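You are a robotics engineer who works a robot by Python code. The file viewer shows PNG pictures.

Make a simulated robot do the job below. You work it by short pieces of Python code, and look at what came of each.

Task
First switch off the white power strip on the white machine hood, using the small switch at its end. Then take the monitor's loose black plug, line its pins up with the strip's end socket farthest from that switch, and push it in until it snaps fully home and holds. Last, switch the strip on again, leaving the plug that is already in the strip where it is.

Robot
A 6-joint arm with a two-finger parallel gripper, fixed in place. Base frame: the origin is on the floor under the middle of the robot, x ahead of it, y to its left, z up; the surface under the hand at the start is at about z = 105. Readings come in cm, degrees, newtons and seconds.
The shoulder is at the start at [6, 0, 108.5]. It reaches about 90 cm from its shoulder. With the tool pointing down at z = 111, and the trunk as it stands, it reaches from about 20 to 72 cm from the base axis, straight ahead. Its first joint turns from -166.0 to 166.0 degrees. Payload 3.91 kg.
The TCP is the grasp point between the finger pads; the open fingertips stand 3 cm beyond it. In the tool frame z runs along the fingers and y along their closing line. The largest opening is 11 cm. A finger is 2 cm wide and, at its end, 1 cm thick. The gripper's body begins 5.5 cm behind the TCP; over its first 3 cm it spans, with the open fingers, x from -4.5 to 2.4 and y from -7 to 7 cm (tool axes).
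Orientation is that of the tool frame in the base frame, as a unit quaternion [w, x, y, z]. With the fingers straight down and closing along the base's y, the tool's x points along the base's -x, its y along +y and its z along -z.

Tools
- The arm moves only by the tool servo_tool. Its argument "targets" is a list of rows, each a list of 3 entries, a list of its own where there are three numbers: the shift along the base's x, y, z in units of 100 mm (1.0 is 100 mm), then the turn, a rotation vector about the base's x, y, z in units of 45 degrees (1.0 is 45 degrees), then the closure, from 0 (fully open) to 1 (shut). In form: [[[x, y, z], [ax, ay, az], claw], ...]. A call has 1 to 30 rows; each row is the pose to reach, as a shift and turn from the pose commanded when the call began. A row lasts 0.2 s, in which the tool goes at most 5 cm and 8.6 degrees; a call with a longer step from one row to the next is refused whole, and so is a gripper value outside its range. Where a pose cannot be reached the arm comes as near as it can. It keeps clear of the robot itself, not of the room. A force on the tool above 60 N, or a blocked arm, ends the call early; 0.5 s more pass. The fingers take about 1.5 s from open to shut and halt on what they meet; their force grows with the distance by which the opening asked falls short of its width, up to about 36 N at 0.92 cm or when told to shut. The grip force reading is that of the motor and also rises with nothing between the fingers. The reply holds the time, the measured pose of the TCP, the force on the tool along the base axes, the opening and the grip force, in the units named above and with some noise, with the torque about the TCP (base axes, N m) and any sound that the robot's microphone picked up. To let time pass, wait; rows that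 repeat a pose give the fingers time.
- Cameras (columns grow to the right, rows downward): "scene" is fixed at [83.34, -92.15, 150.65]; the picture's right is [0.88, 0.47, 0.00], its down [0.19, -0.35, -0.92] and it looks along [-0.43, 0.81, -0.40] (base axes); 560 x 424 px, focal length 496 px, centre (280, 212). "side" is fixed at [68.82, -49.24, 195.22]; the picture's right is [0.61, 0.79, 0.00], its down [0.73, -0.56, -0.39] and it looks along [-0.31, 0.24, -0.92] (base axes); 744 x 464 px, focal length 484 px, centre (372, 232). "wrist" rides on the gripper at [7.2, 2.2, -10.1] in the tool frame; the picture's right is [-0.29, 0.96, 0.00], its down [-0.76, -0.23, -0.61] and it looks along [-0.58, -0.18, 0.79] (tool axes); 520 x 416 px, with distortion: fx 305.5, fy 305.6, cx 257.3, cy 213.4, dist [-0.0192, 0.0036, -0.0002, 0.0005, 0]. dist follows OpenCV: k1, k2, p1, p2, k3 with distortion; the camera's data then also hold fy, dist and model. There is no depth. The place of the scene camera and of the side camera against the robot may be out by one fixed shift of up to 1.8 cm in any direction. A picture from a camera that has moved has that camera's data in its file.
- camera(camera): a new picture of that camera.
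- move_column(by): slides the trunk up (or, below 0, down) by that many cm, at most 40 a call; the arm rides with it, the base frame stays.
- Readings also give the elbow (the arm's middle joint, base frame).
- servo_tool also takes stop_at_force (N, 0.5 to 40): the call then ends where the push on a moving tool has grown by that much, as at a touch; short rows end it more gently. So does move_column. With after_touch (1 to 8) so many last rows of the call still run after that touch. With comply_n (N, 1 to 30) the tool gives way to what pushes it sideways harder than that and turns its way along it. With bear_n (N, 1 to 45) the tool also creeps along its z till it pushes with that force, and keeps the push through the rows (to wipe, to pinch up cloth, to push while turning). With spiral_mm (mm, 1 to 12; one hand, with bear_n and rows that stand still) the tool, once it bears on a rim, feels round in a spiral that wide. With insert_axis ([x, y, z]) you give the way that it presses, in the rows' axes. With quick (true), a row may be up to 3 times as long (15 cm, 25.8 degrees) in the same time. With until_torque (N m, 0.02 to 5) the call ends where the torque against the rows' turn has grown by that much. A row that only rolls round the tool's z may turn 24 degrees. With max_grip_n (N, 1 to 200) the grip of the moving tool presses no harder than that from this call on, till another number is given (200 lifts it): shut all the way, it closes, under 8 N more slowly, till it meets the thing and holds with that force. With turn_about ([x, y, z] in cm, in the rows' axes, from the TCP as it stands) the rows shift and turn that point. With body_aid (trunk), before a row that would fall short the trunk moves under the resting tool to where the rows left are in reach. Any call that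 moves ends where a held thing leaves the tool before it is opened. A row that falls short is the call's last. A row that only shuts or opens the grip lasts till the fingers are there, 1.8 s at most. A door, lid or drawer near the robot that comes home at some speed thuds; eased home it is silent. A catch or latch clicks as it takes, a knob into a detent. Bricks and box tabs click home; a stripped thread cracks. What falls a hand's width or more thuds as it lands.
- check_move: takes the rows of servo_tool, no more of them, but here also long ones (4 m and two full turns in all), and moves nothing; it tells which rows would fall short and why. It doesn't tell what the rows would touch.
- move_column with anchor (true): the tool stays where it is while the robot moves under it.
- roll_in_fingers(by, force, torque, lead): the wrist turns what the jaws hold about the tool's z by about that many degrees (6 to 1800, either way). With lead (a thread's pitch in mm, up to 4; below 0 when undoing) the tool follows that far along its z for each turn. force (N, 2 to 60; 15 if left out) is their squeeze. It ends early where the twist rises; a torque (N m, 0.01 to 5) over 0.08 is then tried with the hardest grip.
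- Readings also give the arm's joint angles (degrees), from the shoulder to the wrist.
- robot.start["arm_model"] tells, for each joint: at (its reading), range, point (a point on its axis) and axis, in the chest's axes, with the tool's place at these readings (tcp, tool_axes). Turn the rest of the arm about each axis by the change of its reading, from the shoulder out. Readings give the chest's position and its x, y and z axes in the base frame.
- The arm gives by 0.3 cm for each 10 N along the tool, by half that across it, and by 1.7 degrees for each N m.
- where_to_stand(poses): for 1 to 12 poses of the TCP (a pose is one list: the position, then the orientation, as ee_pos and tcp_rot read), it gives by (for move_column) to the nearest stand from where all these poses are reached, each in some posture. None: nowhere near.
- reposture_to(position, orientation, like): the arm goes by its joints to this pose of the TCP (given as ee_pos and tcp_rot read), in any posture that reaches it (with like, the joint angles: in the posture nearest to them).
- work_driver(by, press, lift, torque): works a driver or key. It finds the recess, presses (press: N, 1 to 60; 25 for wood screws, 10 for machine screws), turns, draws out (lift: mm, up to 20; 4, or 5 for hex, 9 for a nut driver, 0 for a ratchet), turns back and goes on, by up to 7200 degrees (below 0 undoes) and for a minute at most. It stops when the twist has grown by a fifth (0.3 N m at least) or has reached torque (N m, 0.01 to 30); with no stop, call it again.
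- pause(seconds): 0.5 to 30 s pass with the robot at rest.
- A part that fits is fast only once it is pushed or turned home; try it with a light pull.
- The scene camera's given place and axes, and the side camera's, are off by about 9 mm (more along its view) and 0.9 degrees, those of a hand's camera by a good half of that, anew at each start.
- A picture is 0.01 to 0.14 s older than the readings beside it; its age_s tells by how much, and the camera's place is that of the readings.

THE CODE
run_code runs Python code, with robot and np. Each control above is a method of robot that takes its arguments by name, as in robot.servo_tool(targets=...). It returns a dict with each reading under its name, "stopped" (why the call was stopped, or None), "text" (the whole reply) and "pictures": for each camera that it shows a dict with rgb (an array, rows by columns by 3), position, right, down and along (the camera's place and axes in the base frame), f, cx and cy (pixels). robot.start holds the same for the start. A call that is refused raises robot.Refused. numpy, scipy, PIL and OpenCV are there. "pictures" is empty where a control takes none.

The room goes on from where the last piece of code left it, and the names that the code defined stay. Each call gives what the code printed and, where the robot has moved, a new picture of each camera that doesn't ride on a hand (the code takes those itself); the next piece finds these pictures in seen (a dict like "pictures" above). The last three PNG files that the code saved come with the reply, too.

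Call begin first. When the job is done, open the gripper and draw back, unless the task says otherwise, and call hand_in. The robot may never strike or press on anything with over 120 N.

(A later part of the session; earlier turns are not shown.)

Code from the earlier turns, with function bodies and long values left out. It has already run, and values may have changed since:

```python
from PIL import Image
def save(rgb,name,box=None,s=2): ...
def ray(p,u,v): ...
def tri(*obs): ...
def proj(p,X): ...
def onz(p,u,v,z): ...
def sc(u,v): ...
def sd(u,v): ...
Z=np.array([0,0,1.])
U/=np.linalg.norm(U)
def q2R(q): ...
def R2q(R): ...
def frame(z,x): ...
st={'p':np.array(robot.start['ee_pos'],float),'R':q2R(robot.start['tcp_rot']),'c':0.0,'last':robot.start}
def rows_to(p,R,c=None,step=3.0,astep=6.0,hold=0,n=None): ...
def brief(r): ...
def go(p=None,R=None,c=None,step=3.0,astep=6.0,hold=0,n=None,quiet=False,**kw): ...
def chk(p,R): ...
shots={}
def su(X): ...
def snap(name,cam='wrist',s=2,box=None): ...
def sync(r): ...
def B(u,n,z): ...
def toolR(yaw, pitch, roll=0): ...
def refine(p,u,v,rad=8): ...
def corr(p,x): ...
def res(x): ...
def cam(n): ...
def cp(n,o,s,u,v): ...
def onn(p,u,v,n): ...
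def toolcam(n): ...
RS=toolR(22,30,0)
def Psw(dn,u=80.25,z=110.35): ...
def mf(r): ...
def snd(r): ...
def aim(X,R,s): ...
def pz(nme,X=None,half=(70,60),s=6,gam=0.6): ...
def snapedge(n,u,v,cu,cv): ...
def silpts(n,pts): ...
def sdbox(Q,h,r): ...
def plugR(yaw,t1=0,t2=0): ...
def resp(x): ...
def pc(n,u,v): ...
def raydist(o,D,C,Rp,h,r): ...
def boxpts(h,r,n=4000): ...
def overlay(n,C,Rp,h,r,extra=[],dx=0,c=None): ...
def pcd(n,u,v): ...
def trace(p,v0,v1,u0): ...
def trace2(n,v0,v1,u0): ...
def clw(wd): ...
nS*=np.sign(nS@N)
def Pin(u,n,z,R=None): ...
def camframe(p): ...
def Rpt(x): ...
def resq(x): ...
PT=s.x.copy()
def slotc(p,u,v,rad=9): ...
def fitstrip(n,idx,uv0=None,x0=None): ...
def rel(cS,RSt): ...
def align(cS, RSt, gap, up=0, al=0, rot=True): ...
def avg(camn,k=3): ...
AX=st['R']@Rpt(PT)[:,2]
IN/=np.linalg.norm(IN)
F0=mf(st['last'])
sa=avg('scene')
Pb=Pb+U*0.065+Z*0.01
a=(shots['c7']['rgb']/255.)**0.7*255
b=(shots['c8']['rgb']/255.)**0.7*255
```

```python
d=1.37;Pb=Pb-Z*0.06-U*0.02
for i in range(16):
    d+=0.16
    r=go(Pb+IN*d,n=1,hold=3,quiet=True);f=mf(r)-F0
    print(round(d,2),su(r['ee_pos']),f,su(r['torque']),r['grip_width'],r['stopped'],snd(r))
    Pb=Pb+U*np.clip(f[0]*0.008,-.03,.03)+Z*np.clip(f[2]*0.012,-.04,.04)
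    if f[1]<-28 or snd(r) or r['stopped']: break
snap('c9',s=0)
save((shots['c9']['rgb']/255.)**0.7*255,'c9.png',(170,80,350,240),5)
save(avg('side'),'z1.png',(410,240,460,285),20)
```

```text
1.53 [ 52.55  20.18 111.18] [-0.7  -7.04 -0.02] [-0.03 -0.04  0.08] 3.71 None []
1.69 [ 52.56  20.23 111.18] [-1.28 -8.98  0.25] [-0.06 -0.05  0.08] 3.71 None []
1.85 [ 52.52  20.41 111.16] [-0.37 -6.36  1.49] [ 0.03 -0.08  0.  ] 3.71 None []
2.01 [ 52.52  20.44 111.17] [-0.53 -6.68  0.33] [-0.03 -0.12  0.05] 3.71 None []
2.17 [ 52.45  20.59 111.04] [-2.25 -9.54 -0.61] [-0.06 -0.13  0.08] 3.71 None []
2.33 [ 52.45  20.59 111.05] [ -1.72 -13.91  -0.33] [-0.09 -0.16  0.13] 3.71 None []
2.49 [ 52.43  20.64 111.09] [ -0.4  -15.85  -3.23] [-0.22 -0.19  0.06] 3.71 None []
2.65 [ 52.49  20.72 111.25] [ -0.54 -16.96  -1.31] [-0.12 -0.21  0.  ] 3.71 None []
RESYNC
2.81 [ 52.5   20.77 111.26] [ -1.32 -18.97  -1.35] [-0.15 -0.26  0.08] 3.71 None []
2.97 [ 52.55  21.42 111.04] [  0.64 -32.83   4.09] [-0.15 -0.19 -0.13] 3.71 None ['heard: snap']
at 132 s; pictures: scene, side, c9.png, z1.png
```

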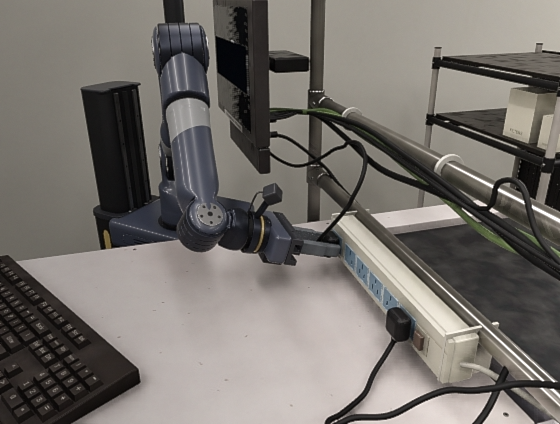

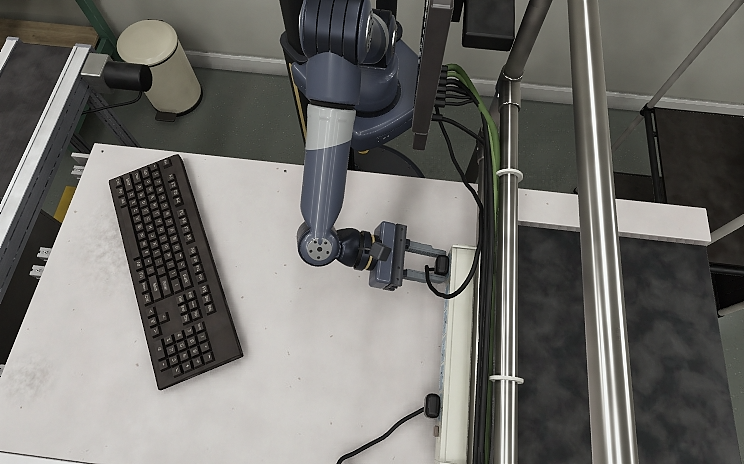

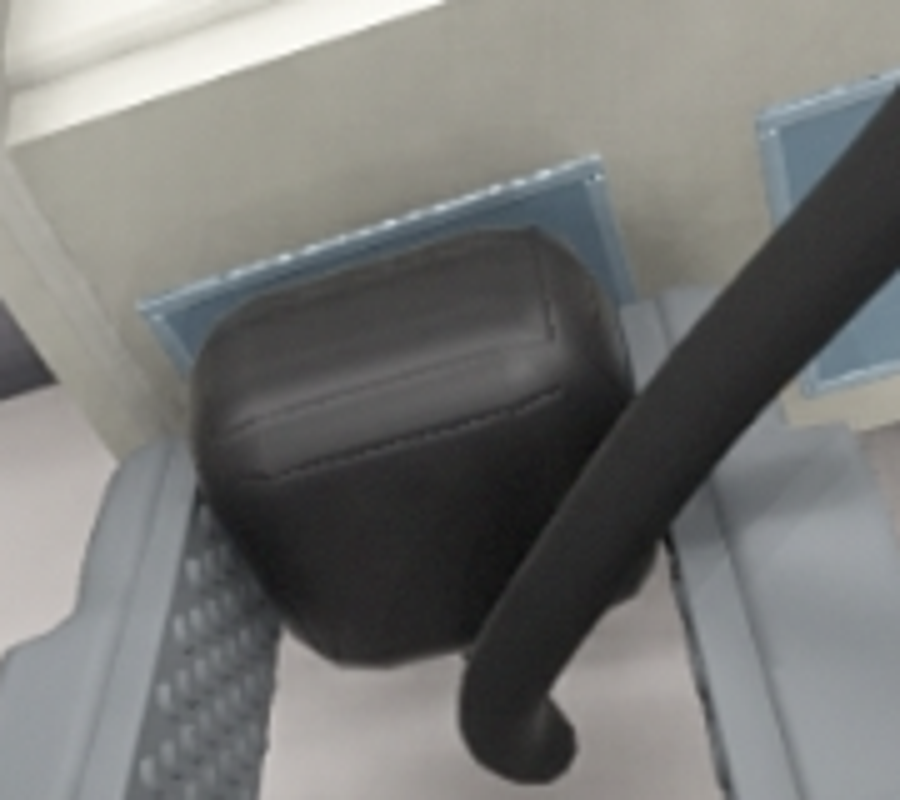

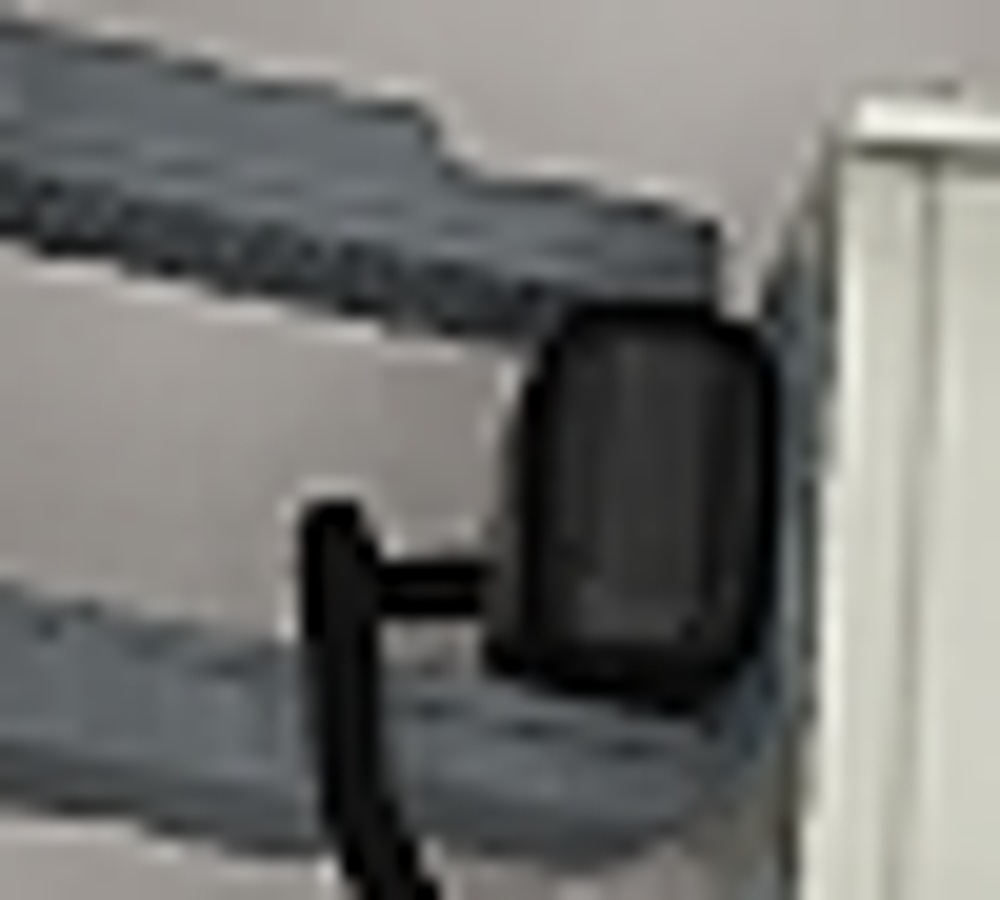

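```python
def rel_move(dp,hold=3,c=None,**kw):
    c=st['c'] if c is None else c
    row=[list(map(float,np.array(dp)/10)),[0,0,0],float(c)]
    r=robot.servo_tool(targets=[row]*(1+hold),**kw);st['last']=r;st['c']=c;return r
f=mf(st['last'])-F0
for i in range(14):
    stp=0.25 if f[1]<-10 else 0.1
    r=rel_move(-IN*stp+Z*np.clip(f[2]*0.008,-.03,.03));f=mf(r)-F0
    print(su(r['ee_pos']),f,r['stopped'],snd(r))
    if f[1]>2.5: break
r=rel_move(IN*0.12);print(su(r['ee_pos']),mf(r)-F0,snd(r))
sync(r)
```

```text
[ 52.54  21.41 111.04] [  4.14 -29.02   4.5 ] None []
[ 52.54  21.41 111.04] [  5.36 -25.03   2.49] None []
[ 52.54  21.41 111.04] [  3.56 -22.04  -0.07] None []
[ 52.54  21.41 111.04] [  4.17 -15.23   1.38] None []
[ 52.55  21.42 111.04] [  2.04 -10.04   1.86] None []
[ 52.55  21.42 111.04] [ 1.13 -5.84 -0.3 ] None []
[ 52.55  21.41 111.03] [ 1.54 -3.58  2.82] None []
[ 52.56  21.4  111.  ] [ 0.45 -0.67  5.86] None []
[ 52.56  21.4  111.01] [1.02 1.04 3.51] None []
[ 52.56  21.4  111.01] [0.62 3.46 3.64] None []
[ 52.56  21.4  111.01] [1.99 3.69 3.99] []
at 142 s; pictures: scene, side
```

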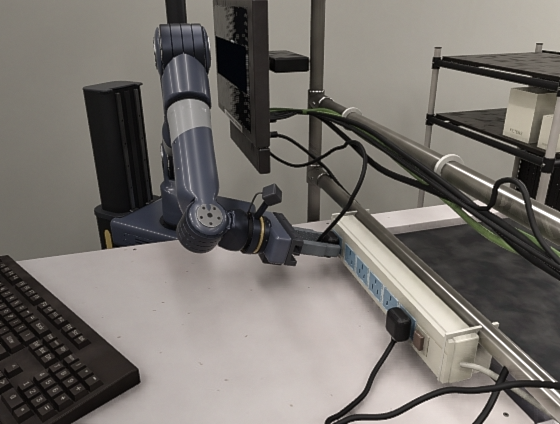

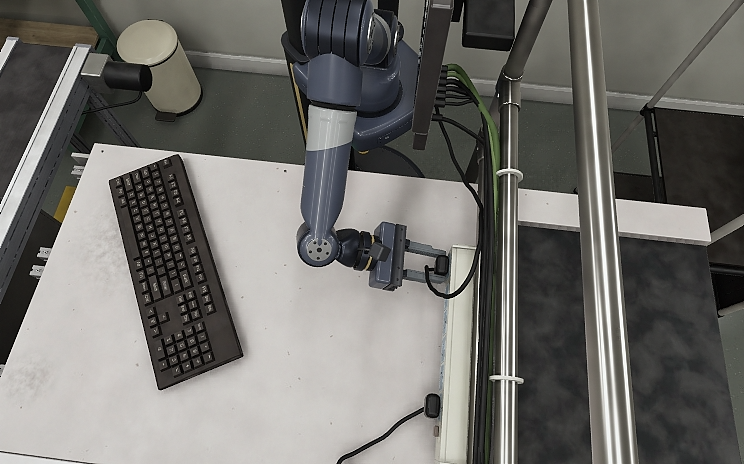

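```python
r=rel_move(IN*0.2+Z*0.06);print(su(r['ee_pos']),mf(r)-F0,snd(r))
r=rel_move([0,0,0],c=clw(6.0),hold=3);brief(r);sync(r)
go(st['p']-IN*3,step=0.4,hold=2,stop_at_force=4)
snap('r1',s=0)
go(st['p']-IN*5+Z*1.0,step=0.6,hold=2,stop_at_force=4)
snap('r2')
d2=avg('side')
im=Image.new('RGB',(1400,630))
im.paste(Image.fromarray(d2.astype(np.uint8)).crop((415,240,465,285)).resize((700,630),Image.BICUBIC),(0,0))
im.paste(Image.fromarray(d2.astype(np.uint8)).crop((405,383,455,428)).resize((700,630),Image.BICUBIC),(700,0));im.save('z1.png')
```

```text
[ 52.56  21.4  111.01] [ 2.47 -2.98  1.15] []
t 145.4 p [52.08, -22.52, 111.07] F [-0.1, 0.3, 0.6] T [0.03, 0.0, 0.02] w 5.99 gf 0.1 J [48.4, 47.8, 0.0, 82.0, 73.5, 82.2, 51.7] stop None ['mean force: [-0.23, -0.16, -0.39]', "joints allow a turn about the tool's z of: [120.0, -220.0]"]
t 147.7 p [49.79, -24.51, 110.92] F [-0.1, -0.6, 0.9] T [0.01, 0.0, 0.02] w 5.99 gf 0.0 J [51.8, 48.6, 0.0, 81.0, 71.1, 85.4, 51.4] stop None ['mean force: [0.2, -0.09, -0.15]', "joints allow a turn about the tool's z of: [120.0, -220.0]"]
t 150.2 p [46.43, -28.03, 111.89] F [-0.7, 0.3, -0.2] T [0.01, 0.03, -0.03] w 5.99 gf 0.0 J [57.4, 48.4, 0.0, 79.0, 67.6, 90.2, 52.0] stop None ['mean force: [-0.01, -0.05, 0.03]', "joints allow a turn about the tool's z of: [120.0, -220.0]"]
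at 150 s; pictures: scene, side, r2.png, z1.png
```

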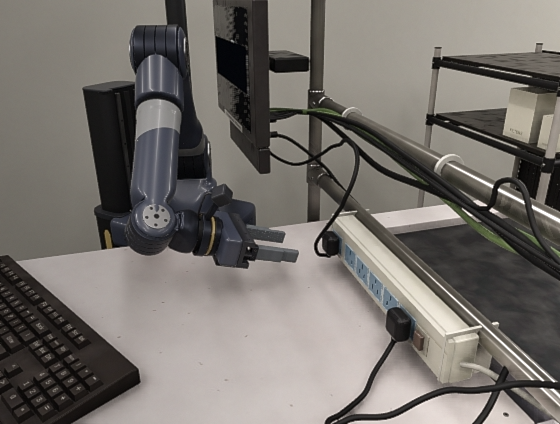

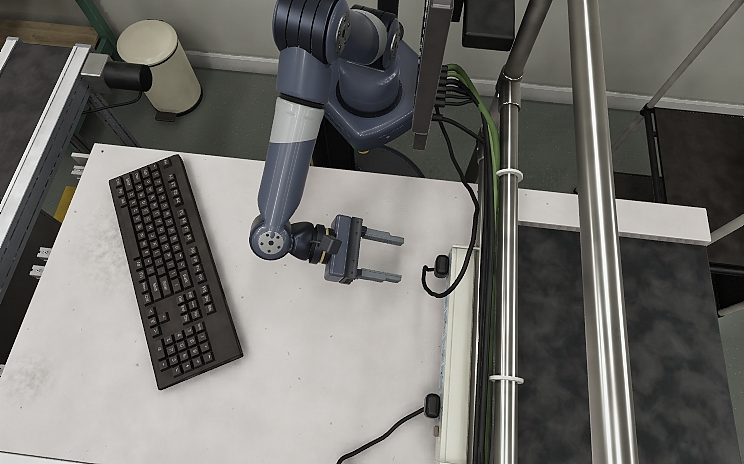

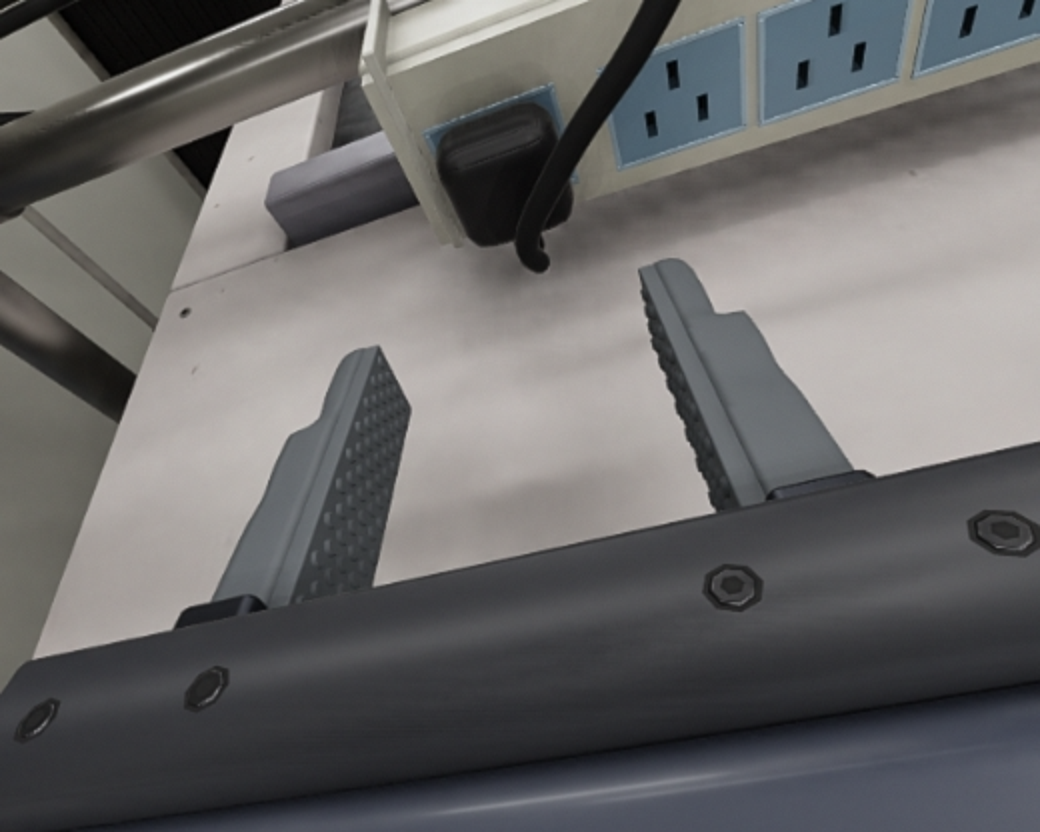

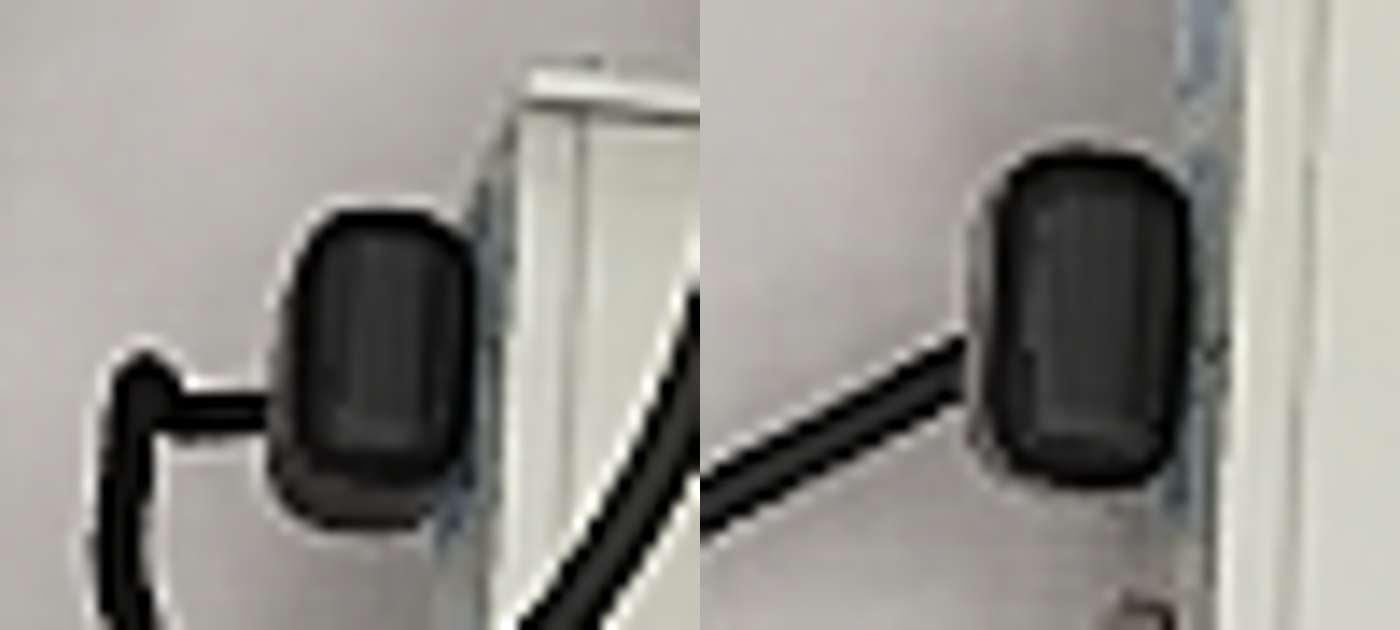

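```python
go(B(58,11.5,116),toolR(5,24,0),step=1.5)
go(B(72,14,117),toolR(18,30,0),c=1.0,step=1.5,max_grip_n=15)
go(B(78.5,16.5,116.5),RS,step=1.2,hold=1)
go(Psw(-2.0),RS,step=0.8,hold=4)
snap('v16')
print(su(onn(*cp('v16',(0,0),2,432,265),24.66)))
```

```text
t 151.6 p [48.7, -33.31, 115.82] F [0.2, 0.0, -0.5] T [0.02, 0.0, 0.0] w 5.99 gf 0.0 J [58.0, 47.1, 0.0, 68.9, 65.3, 86.8, 63.8] stop None ["joints allow a turn about the tool's z of: [100.0, -230.0]"]
t 154.5 p [60.3, -41.6, 116.9] F [0.6, 0.3, -0.6] T [-0.01, 0.0, 0.01] w 0.32 gf 0.0 J [52.3, 60.1, 0.0, 38.8, 61.4, 76.5, 88.5] stop None ["joints allow a turn about the tool's z of: [80.0, -260.0]"]
t 156.7 p [66.62, -44.36, 116.5] F [0.1, -0.6, -0.2] T [-0.02, -0.01, 0.0] w 0.01 gf 0.1 J [49.2, 73.5, 0.0, 13.2, 58.4, 76.6, 102.9] stop None ["joints allow a turn about the tool's z of: [70.0, -270.0]"]
t 159.2 p [69.76, -43.14, 111.0] F [0.3, -0.4, 0.2] T [-0.01, 0.02, -0.03] w 0.01 gf 0.1 J [46.6, 79.7, 0.0, 9.7, 58.6, 72.9, 102.0] stop None ['mean force: [-0.05, -0.5, -0.01]', "joints allow a turn about the tool's z of: [70.0, -270.0]"]
[ 80.05  24.66 110.47]
at 159 s; pictures: scene, side, v16.png
```

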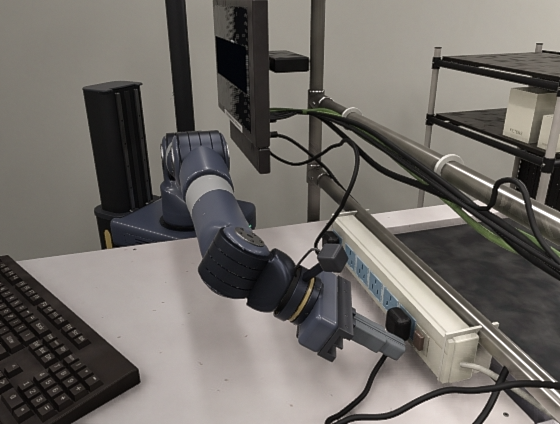

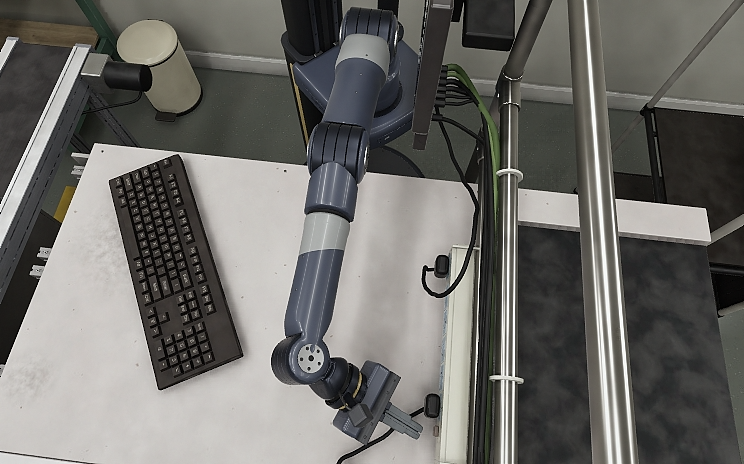

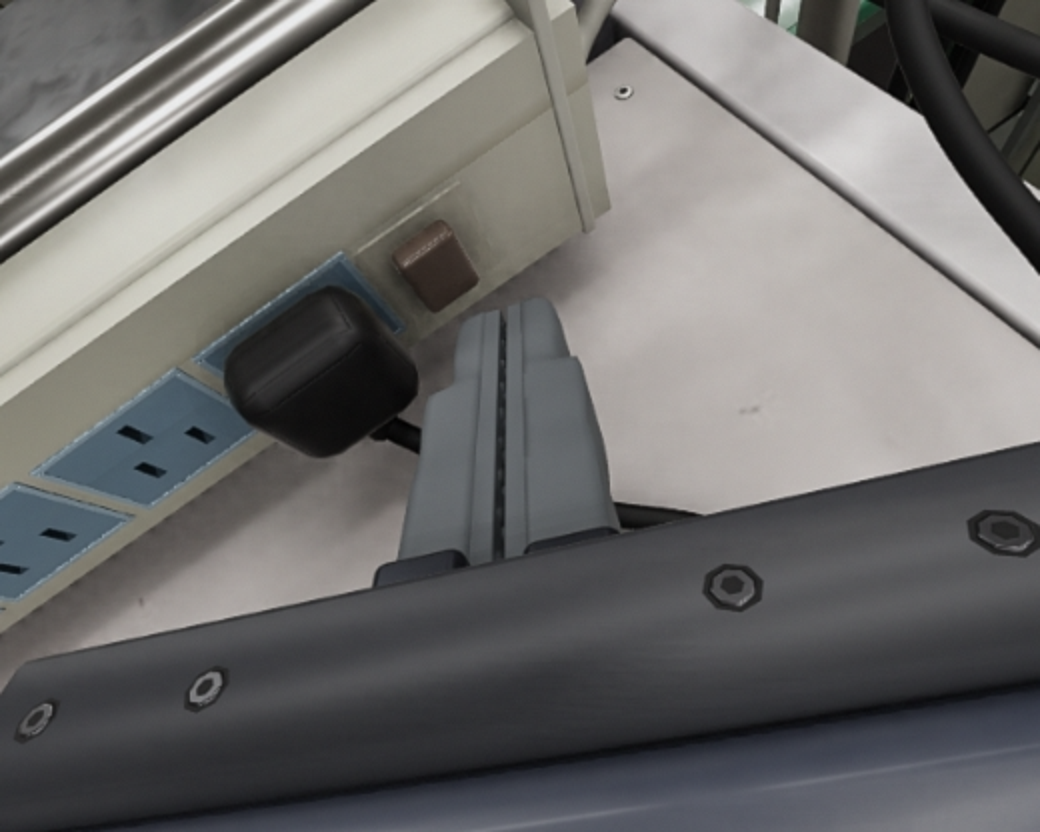

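```python
go(c=0.93,n=1,hold=1)
go(c=1.0,n=1,hold=4,max_grip_n=15)
go(Psw(-0.7,u=80.55,z=110.25),RS,step=0.4,hold=3,stop_at_force=4)
snap('v17')
for dn in np.arange(-0.5,0.9,0.12):
    r=go(Psw(dn,u=80.55,z=110.25),RS,n=1,hold=3,quiet=True)
    f=mf(r);print(round(dn,2),su(r['ee_pos']),f,r['stopped'],snd(r))
    if f[1]<-9 or snd(r): break
snap('v18')
go(Psw(-2.5,u=80.55,z=110.3),RS,step=0.6,hold=2)
```

```text
t 160.0 p [69.74, -43.09, 111.05] F [0.4, 0.4, -0.1] T [-0.01, 0.02, -0.02] w 0.79 gf 0.1 J [46.6, 79.6, 0.0, 9.9, 58.5, 72.9, 102.0] stop None ['mean force: [-0.08, 0.19, -0.26]', "joints allow a turn about the tool's z of: [70.0, -270.0]"]
t 161.4 p [69.8, -43.09, 111.03] F [-0.5, -0.3, -0.2] T [0.02, -0.02, 0.0] w 0.02 gf 0.0 J [46.5, 79.4, 0.0, 10.3, 58.5, 72.5, 101.5] stop None ['mean force: [-0.09, 0.11, -0.05]', "joints allow a turn about the tool's z of: [70.0, -270.0]"]
t 163.0 p [70.91, -42.22, 110.94] F [0.5, 0.9, 0.4] T [0.02, 0.0, -0.01] w 0.02 gf 0.0 J [45.5, 80.5, 0.0, 8.4, 58.1, 72.1, 102.8] stop None ['mean force: [-0.09, -0.14, -0.01]', "joints allow a turn about the tool's z of: [70.0, -270.0]"]
-0.5 [ 79.85  21.23 110.92] [ 0.51  0.37 -0.25] None []
-0.38 [ 79.92  21.33 110.95] [-0.15 -0.15  0.37] None []
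-0.26 [ 79.95  21.34 110.94] [-0.16 -0.35  0.17] None []
-0.14 [ 79.92  21.41 110.79] [-1.23 -1.91  0.  ] None []
-0.02 [ 79.93  21.36 110.95] [ 0.05 -2.82  0.29] None []
0.1 [ 79.94  21.46 110.99] [-0.22 -3.05  0.06] None ['heard: click']
t 169.9 p [69.64, -43.75, 111.05] F [-0.1, 0.0, 0.8] T [-0.01, 0.0, -0.01] w 0.02 gf 0.2 J [47.0, 80.8, 0.0, 7.7, 58.3, 73.6, 102.3] stop None ['mean force: [0.18, -0.21, -0.13]', "joints allow a turn about the tool's z of: [70.0, -270.0]"]
at 170 s; pictures: scene, side, v17.png, v18.png
```

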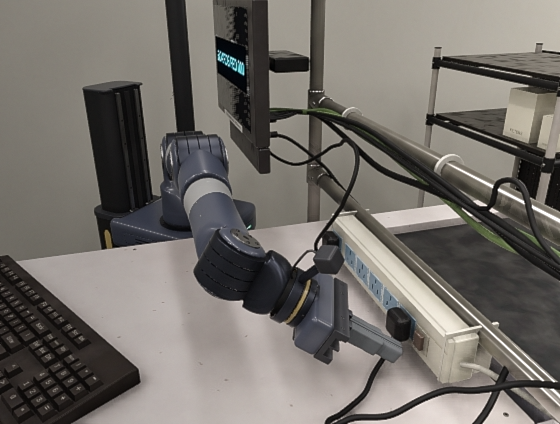

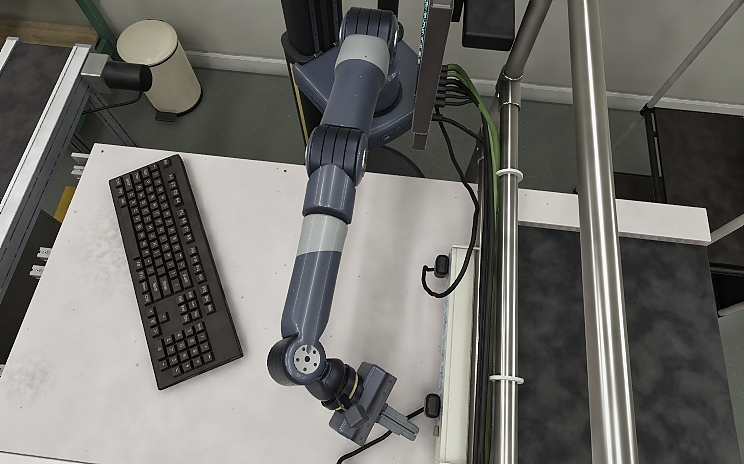

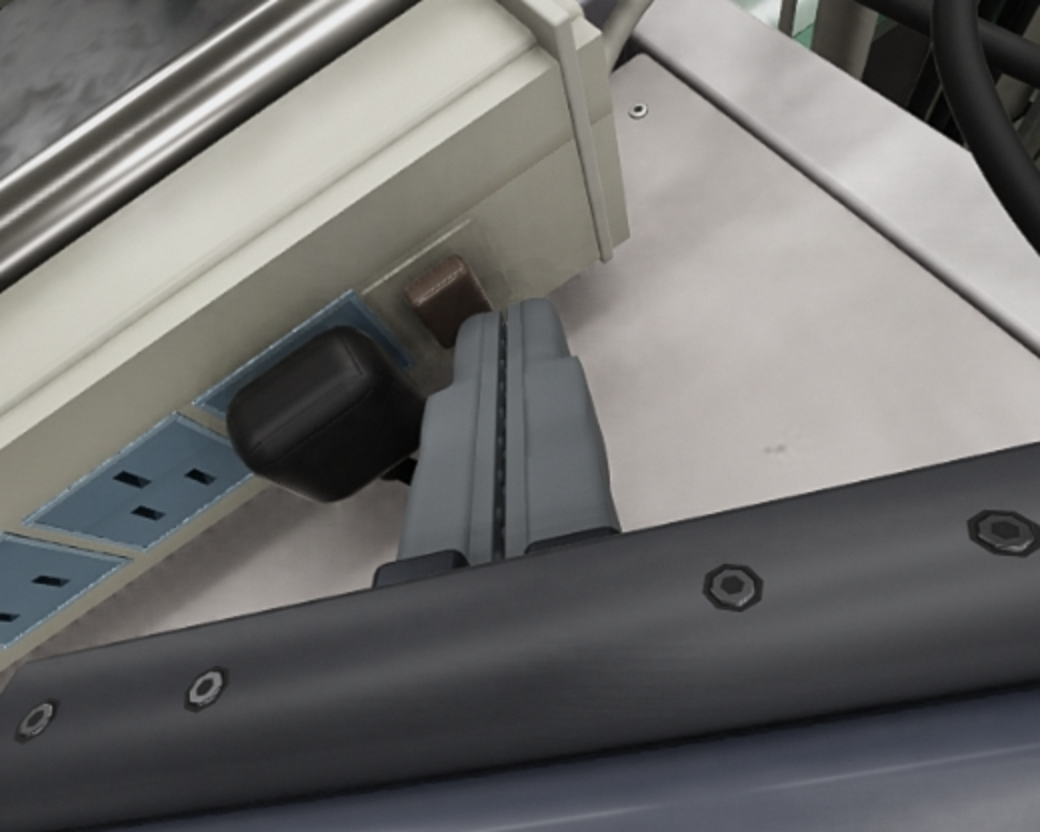

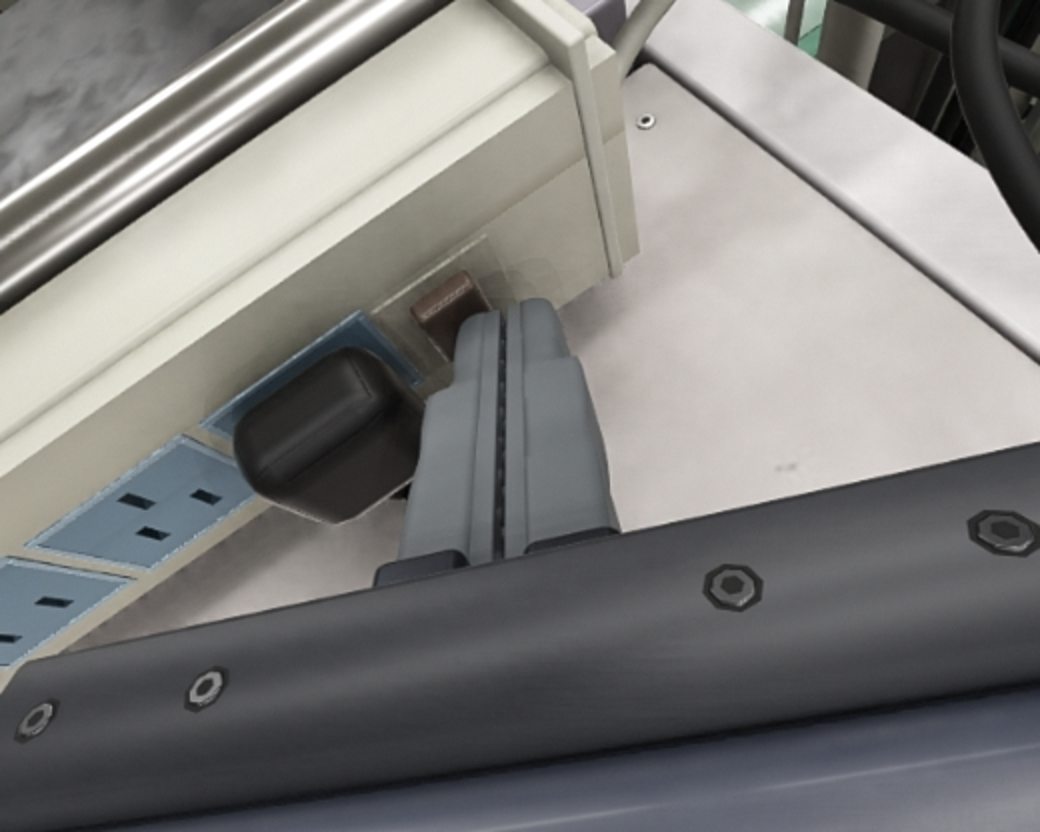

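```python
go(B(77,14,118),toolR(25,33,0),step=1.2)
go(B(64,6,128),toolR(25,45,0),c=0.0,step=1.5,hold=3,max_grip_n=200)
r=robot.pause(seconds=4);brief(r);st['last']=r
snap('end')
sa=avg('scene');save(sa,'z2.png',(200,0,500,400),3)
```

```text
t 172.0 p [63.74, -45.13, 117.93] F [-0.9, -0.6, 0.7] T [0.0, 0.0, -0.02] w 0.02 gf 0.0 J [50.8, 66.1, 0.0, 24.0, 56.0, 73.9, 101.2] stop None ["joints allow a turn about the tool's z of: [70.0, -270.0]"]
t 176.0 p [49.04, -41.52, 127.58] F [0.7, 0.5, -0.1] T [0.01, -0.02, -0.03] w 10.99 gf 0.1 J [57.8, 40.6, 0.0, 47.6, 44.6, 83.0, 100.8] stop None ['mean force: [-0.08, -0.08, -0.03]', "joints allow a turn about the tool's z of: [70.0, -270.0]"]
t 180.0 p [49.09, -41.61, 127.74] F [0.4, 0.7, 0.5] T [0.05, 0.01, -0.04] w 10.99 gf 0.1 J [57.8, 40.5, 0.0, 47.6, 44.6, 83.1, 100.8] stop None ['mean force: [0.08, 0.02, -0.15]']
at 180 s; pictures: scene, side, end.png, z2.png
```

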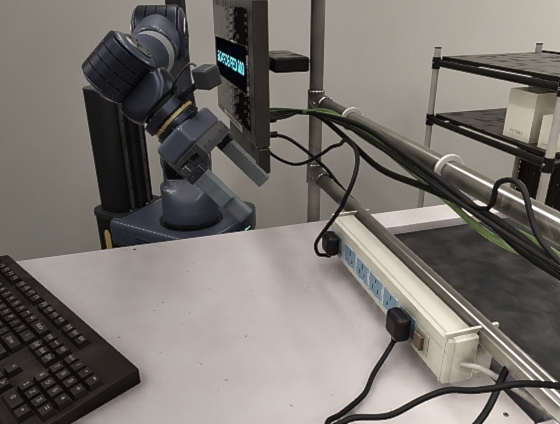

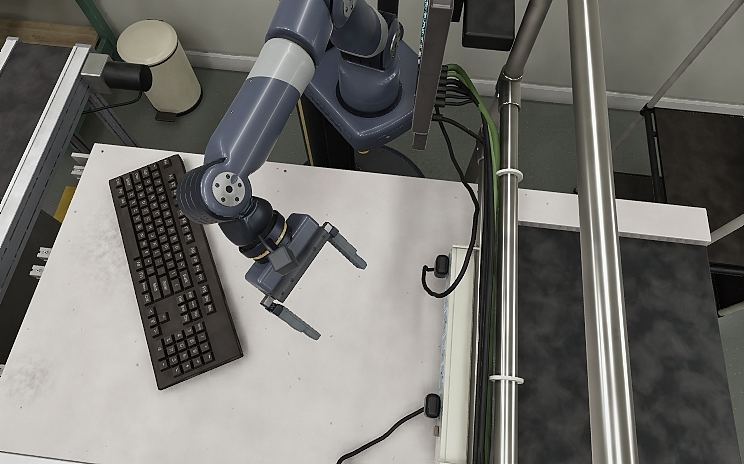

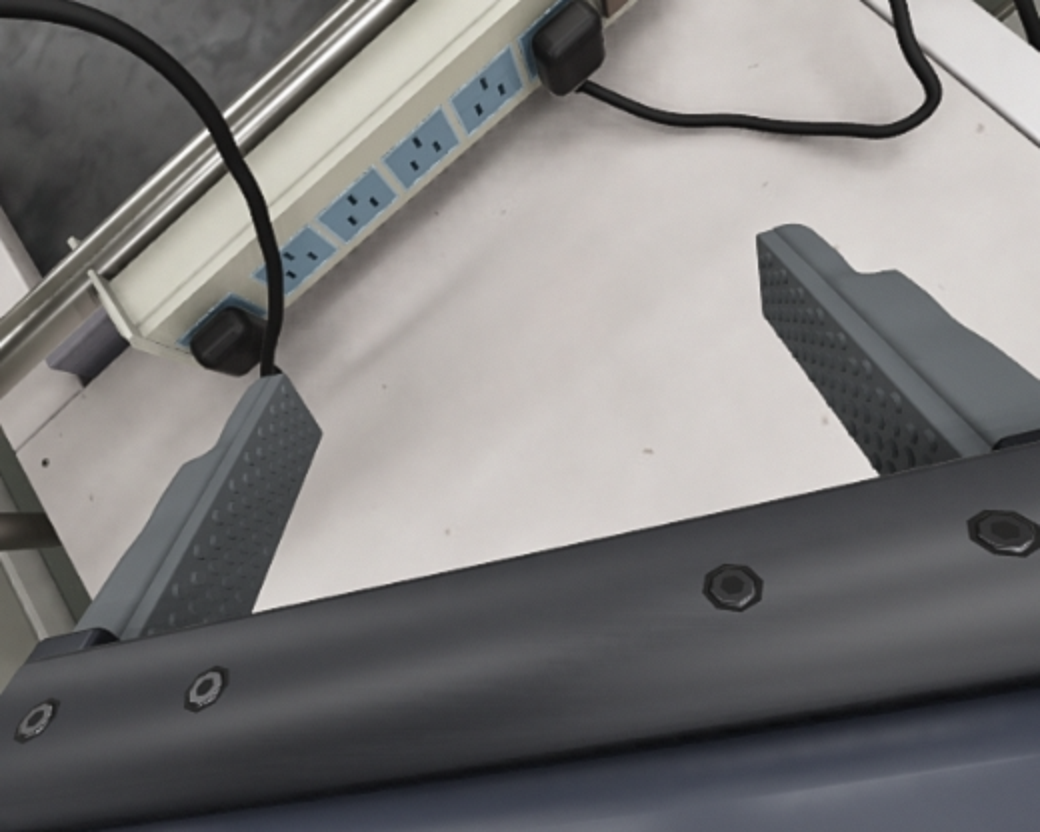

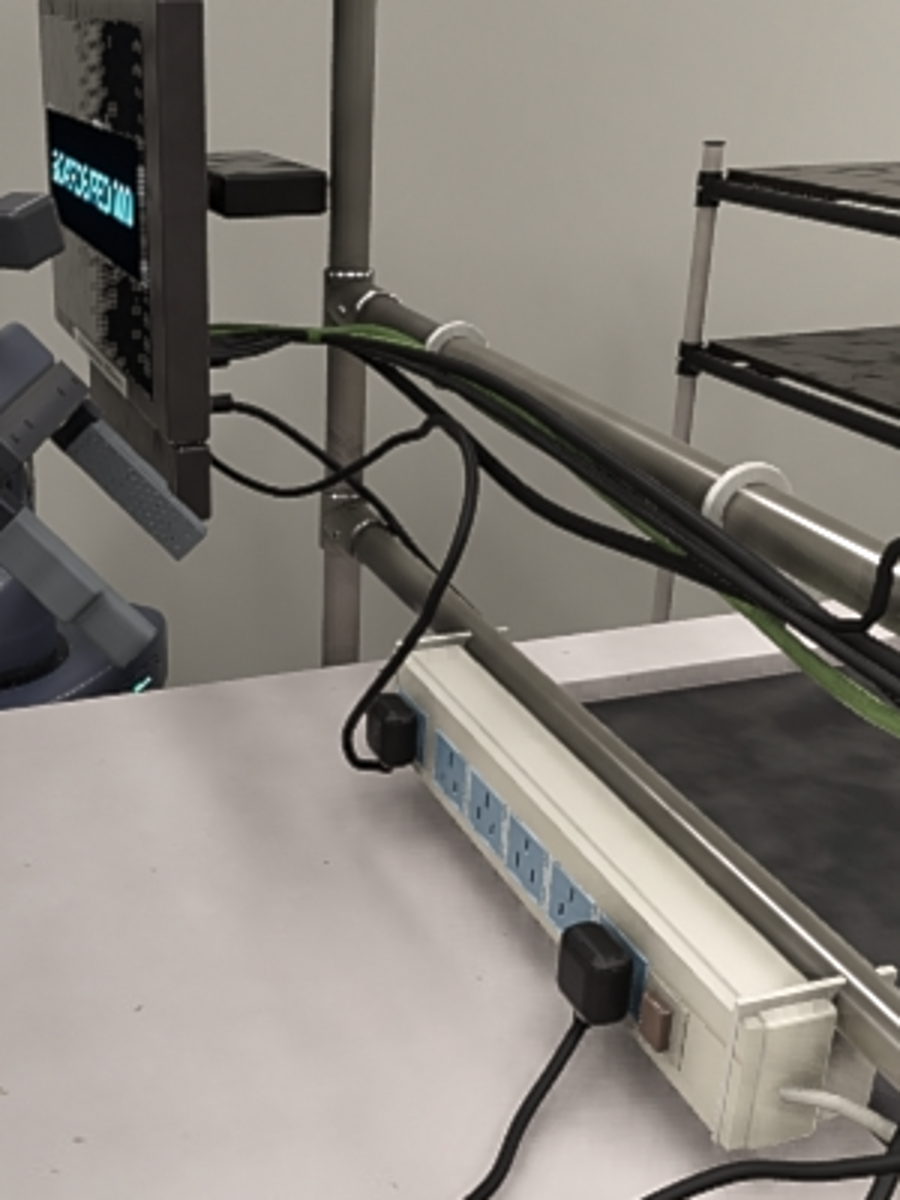

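Request:
hand_in()

```text
Handed in.
```

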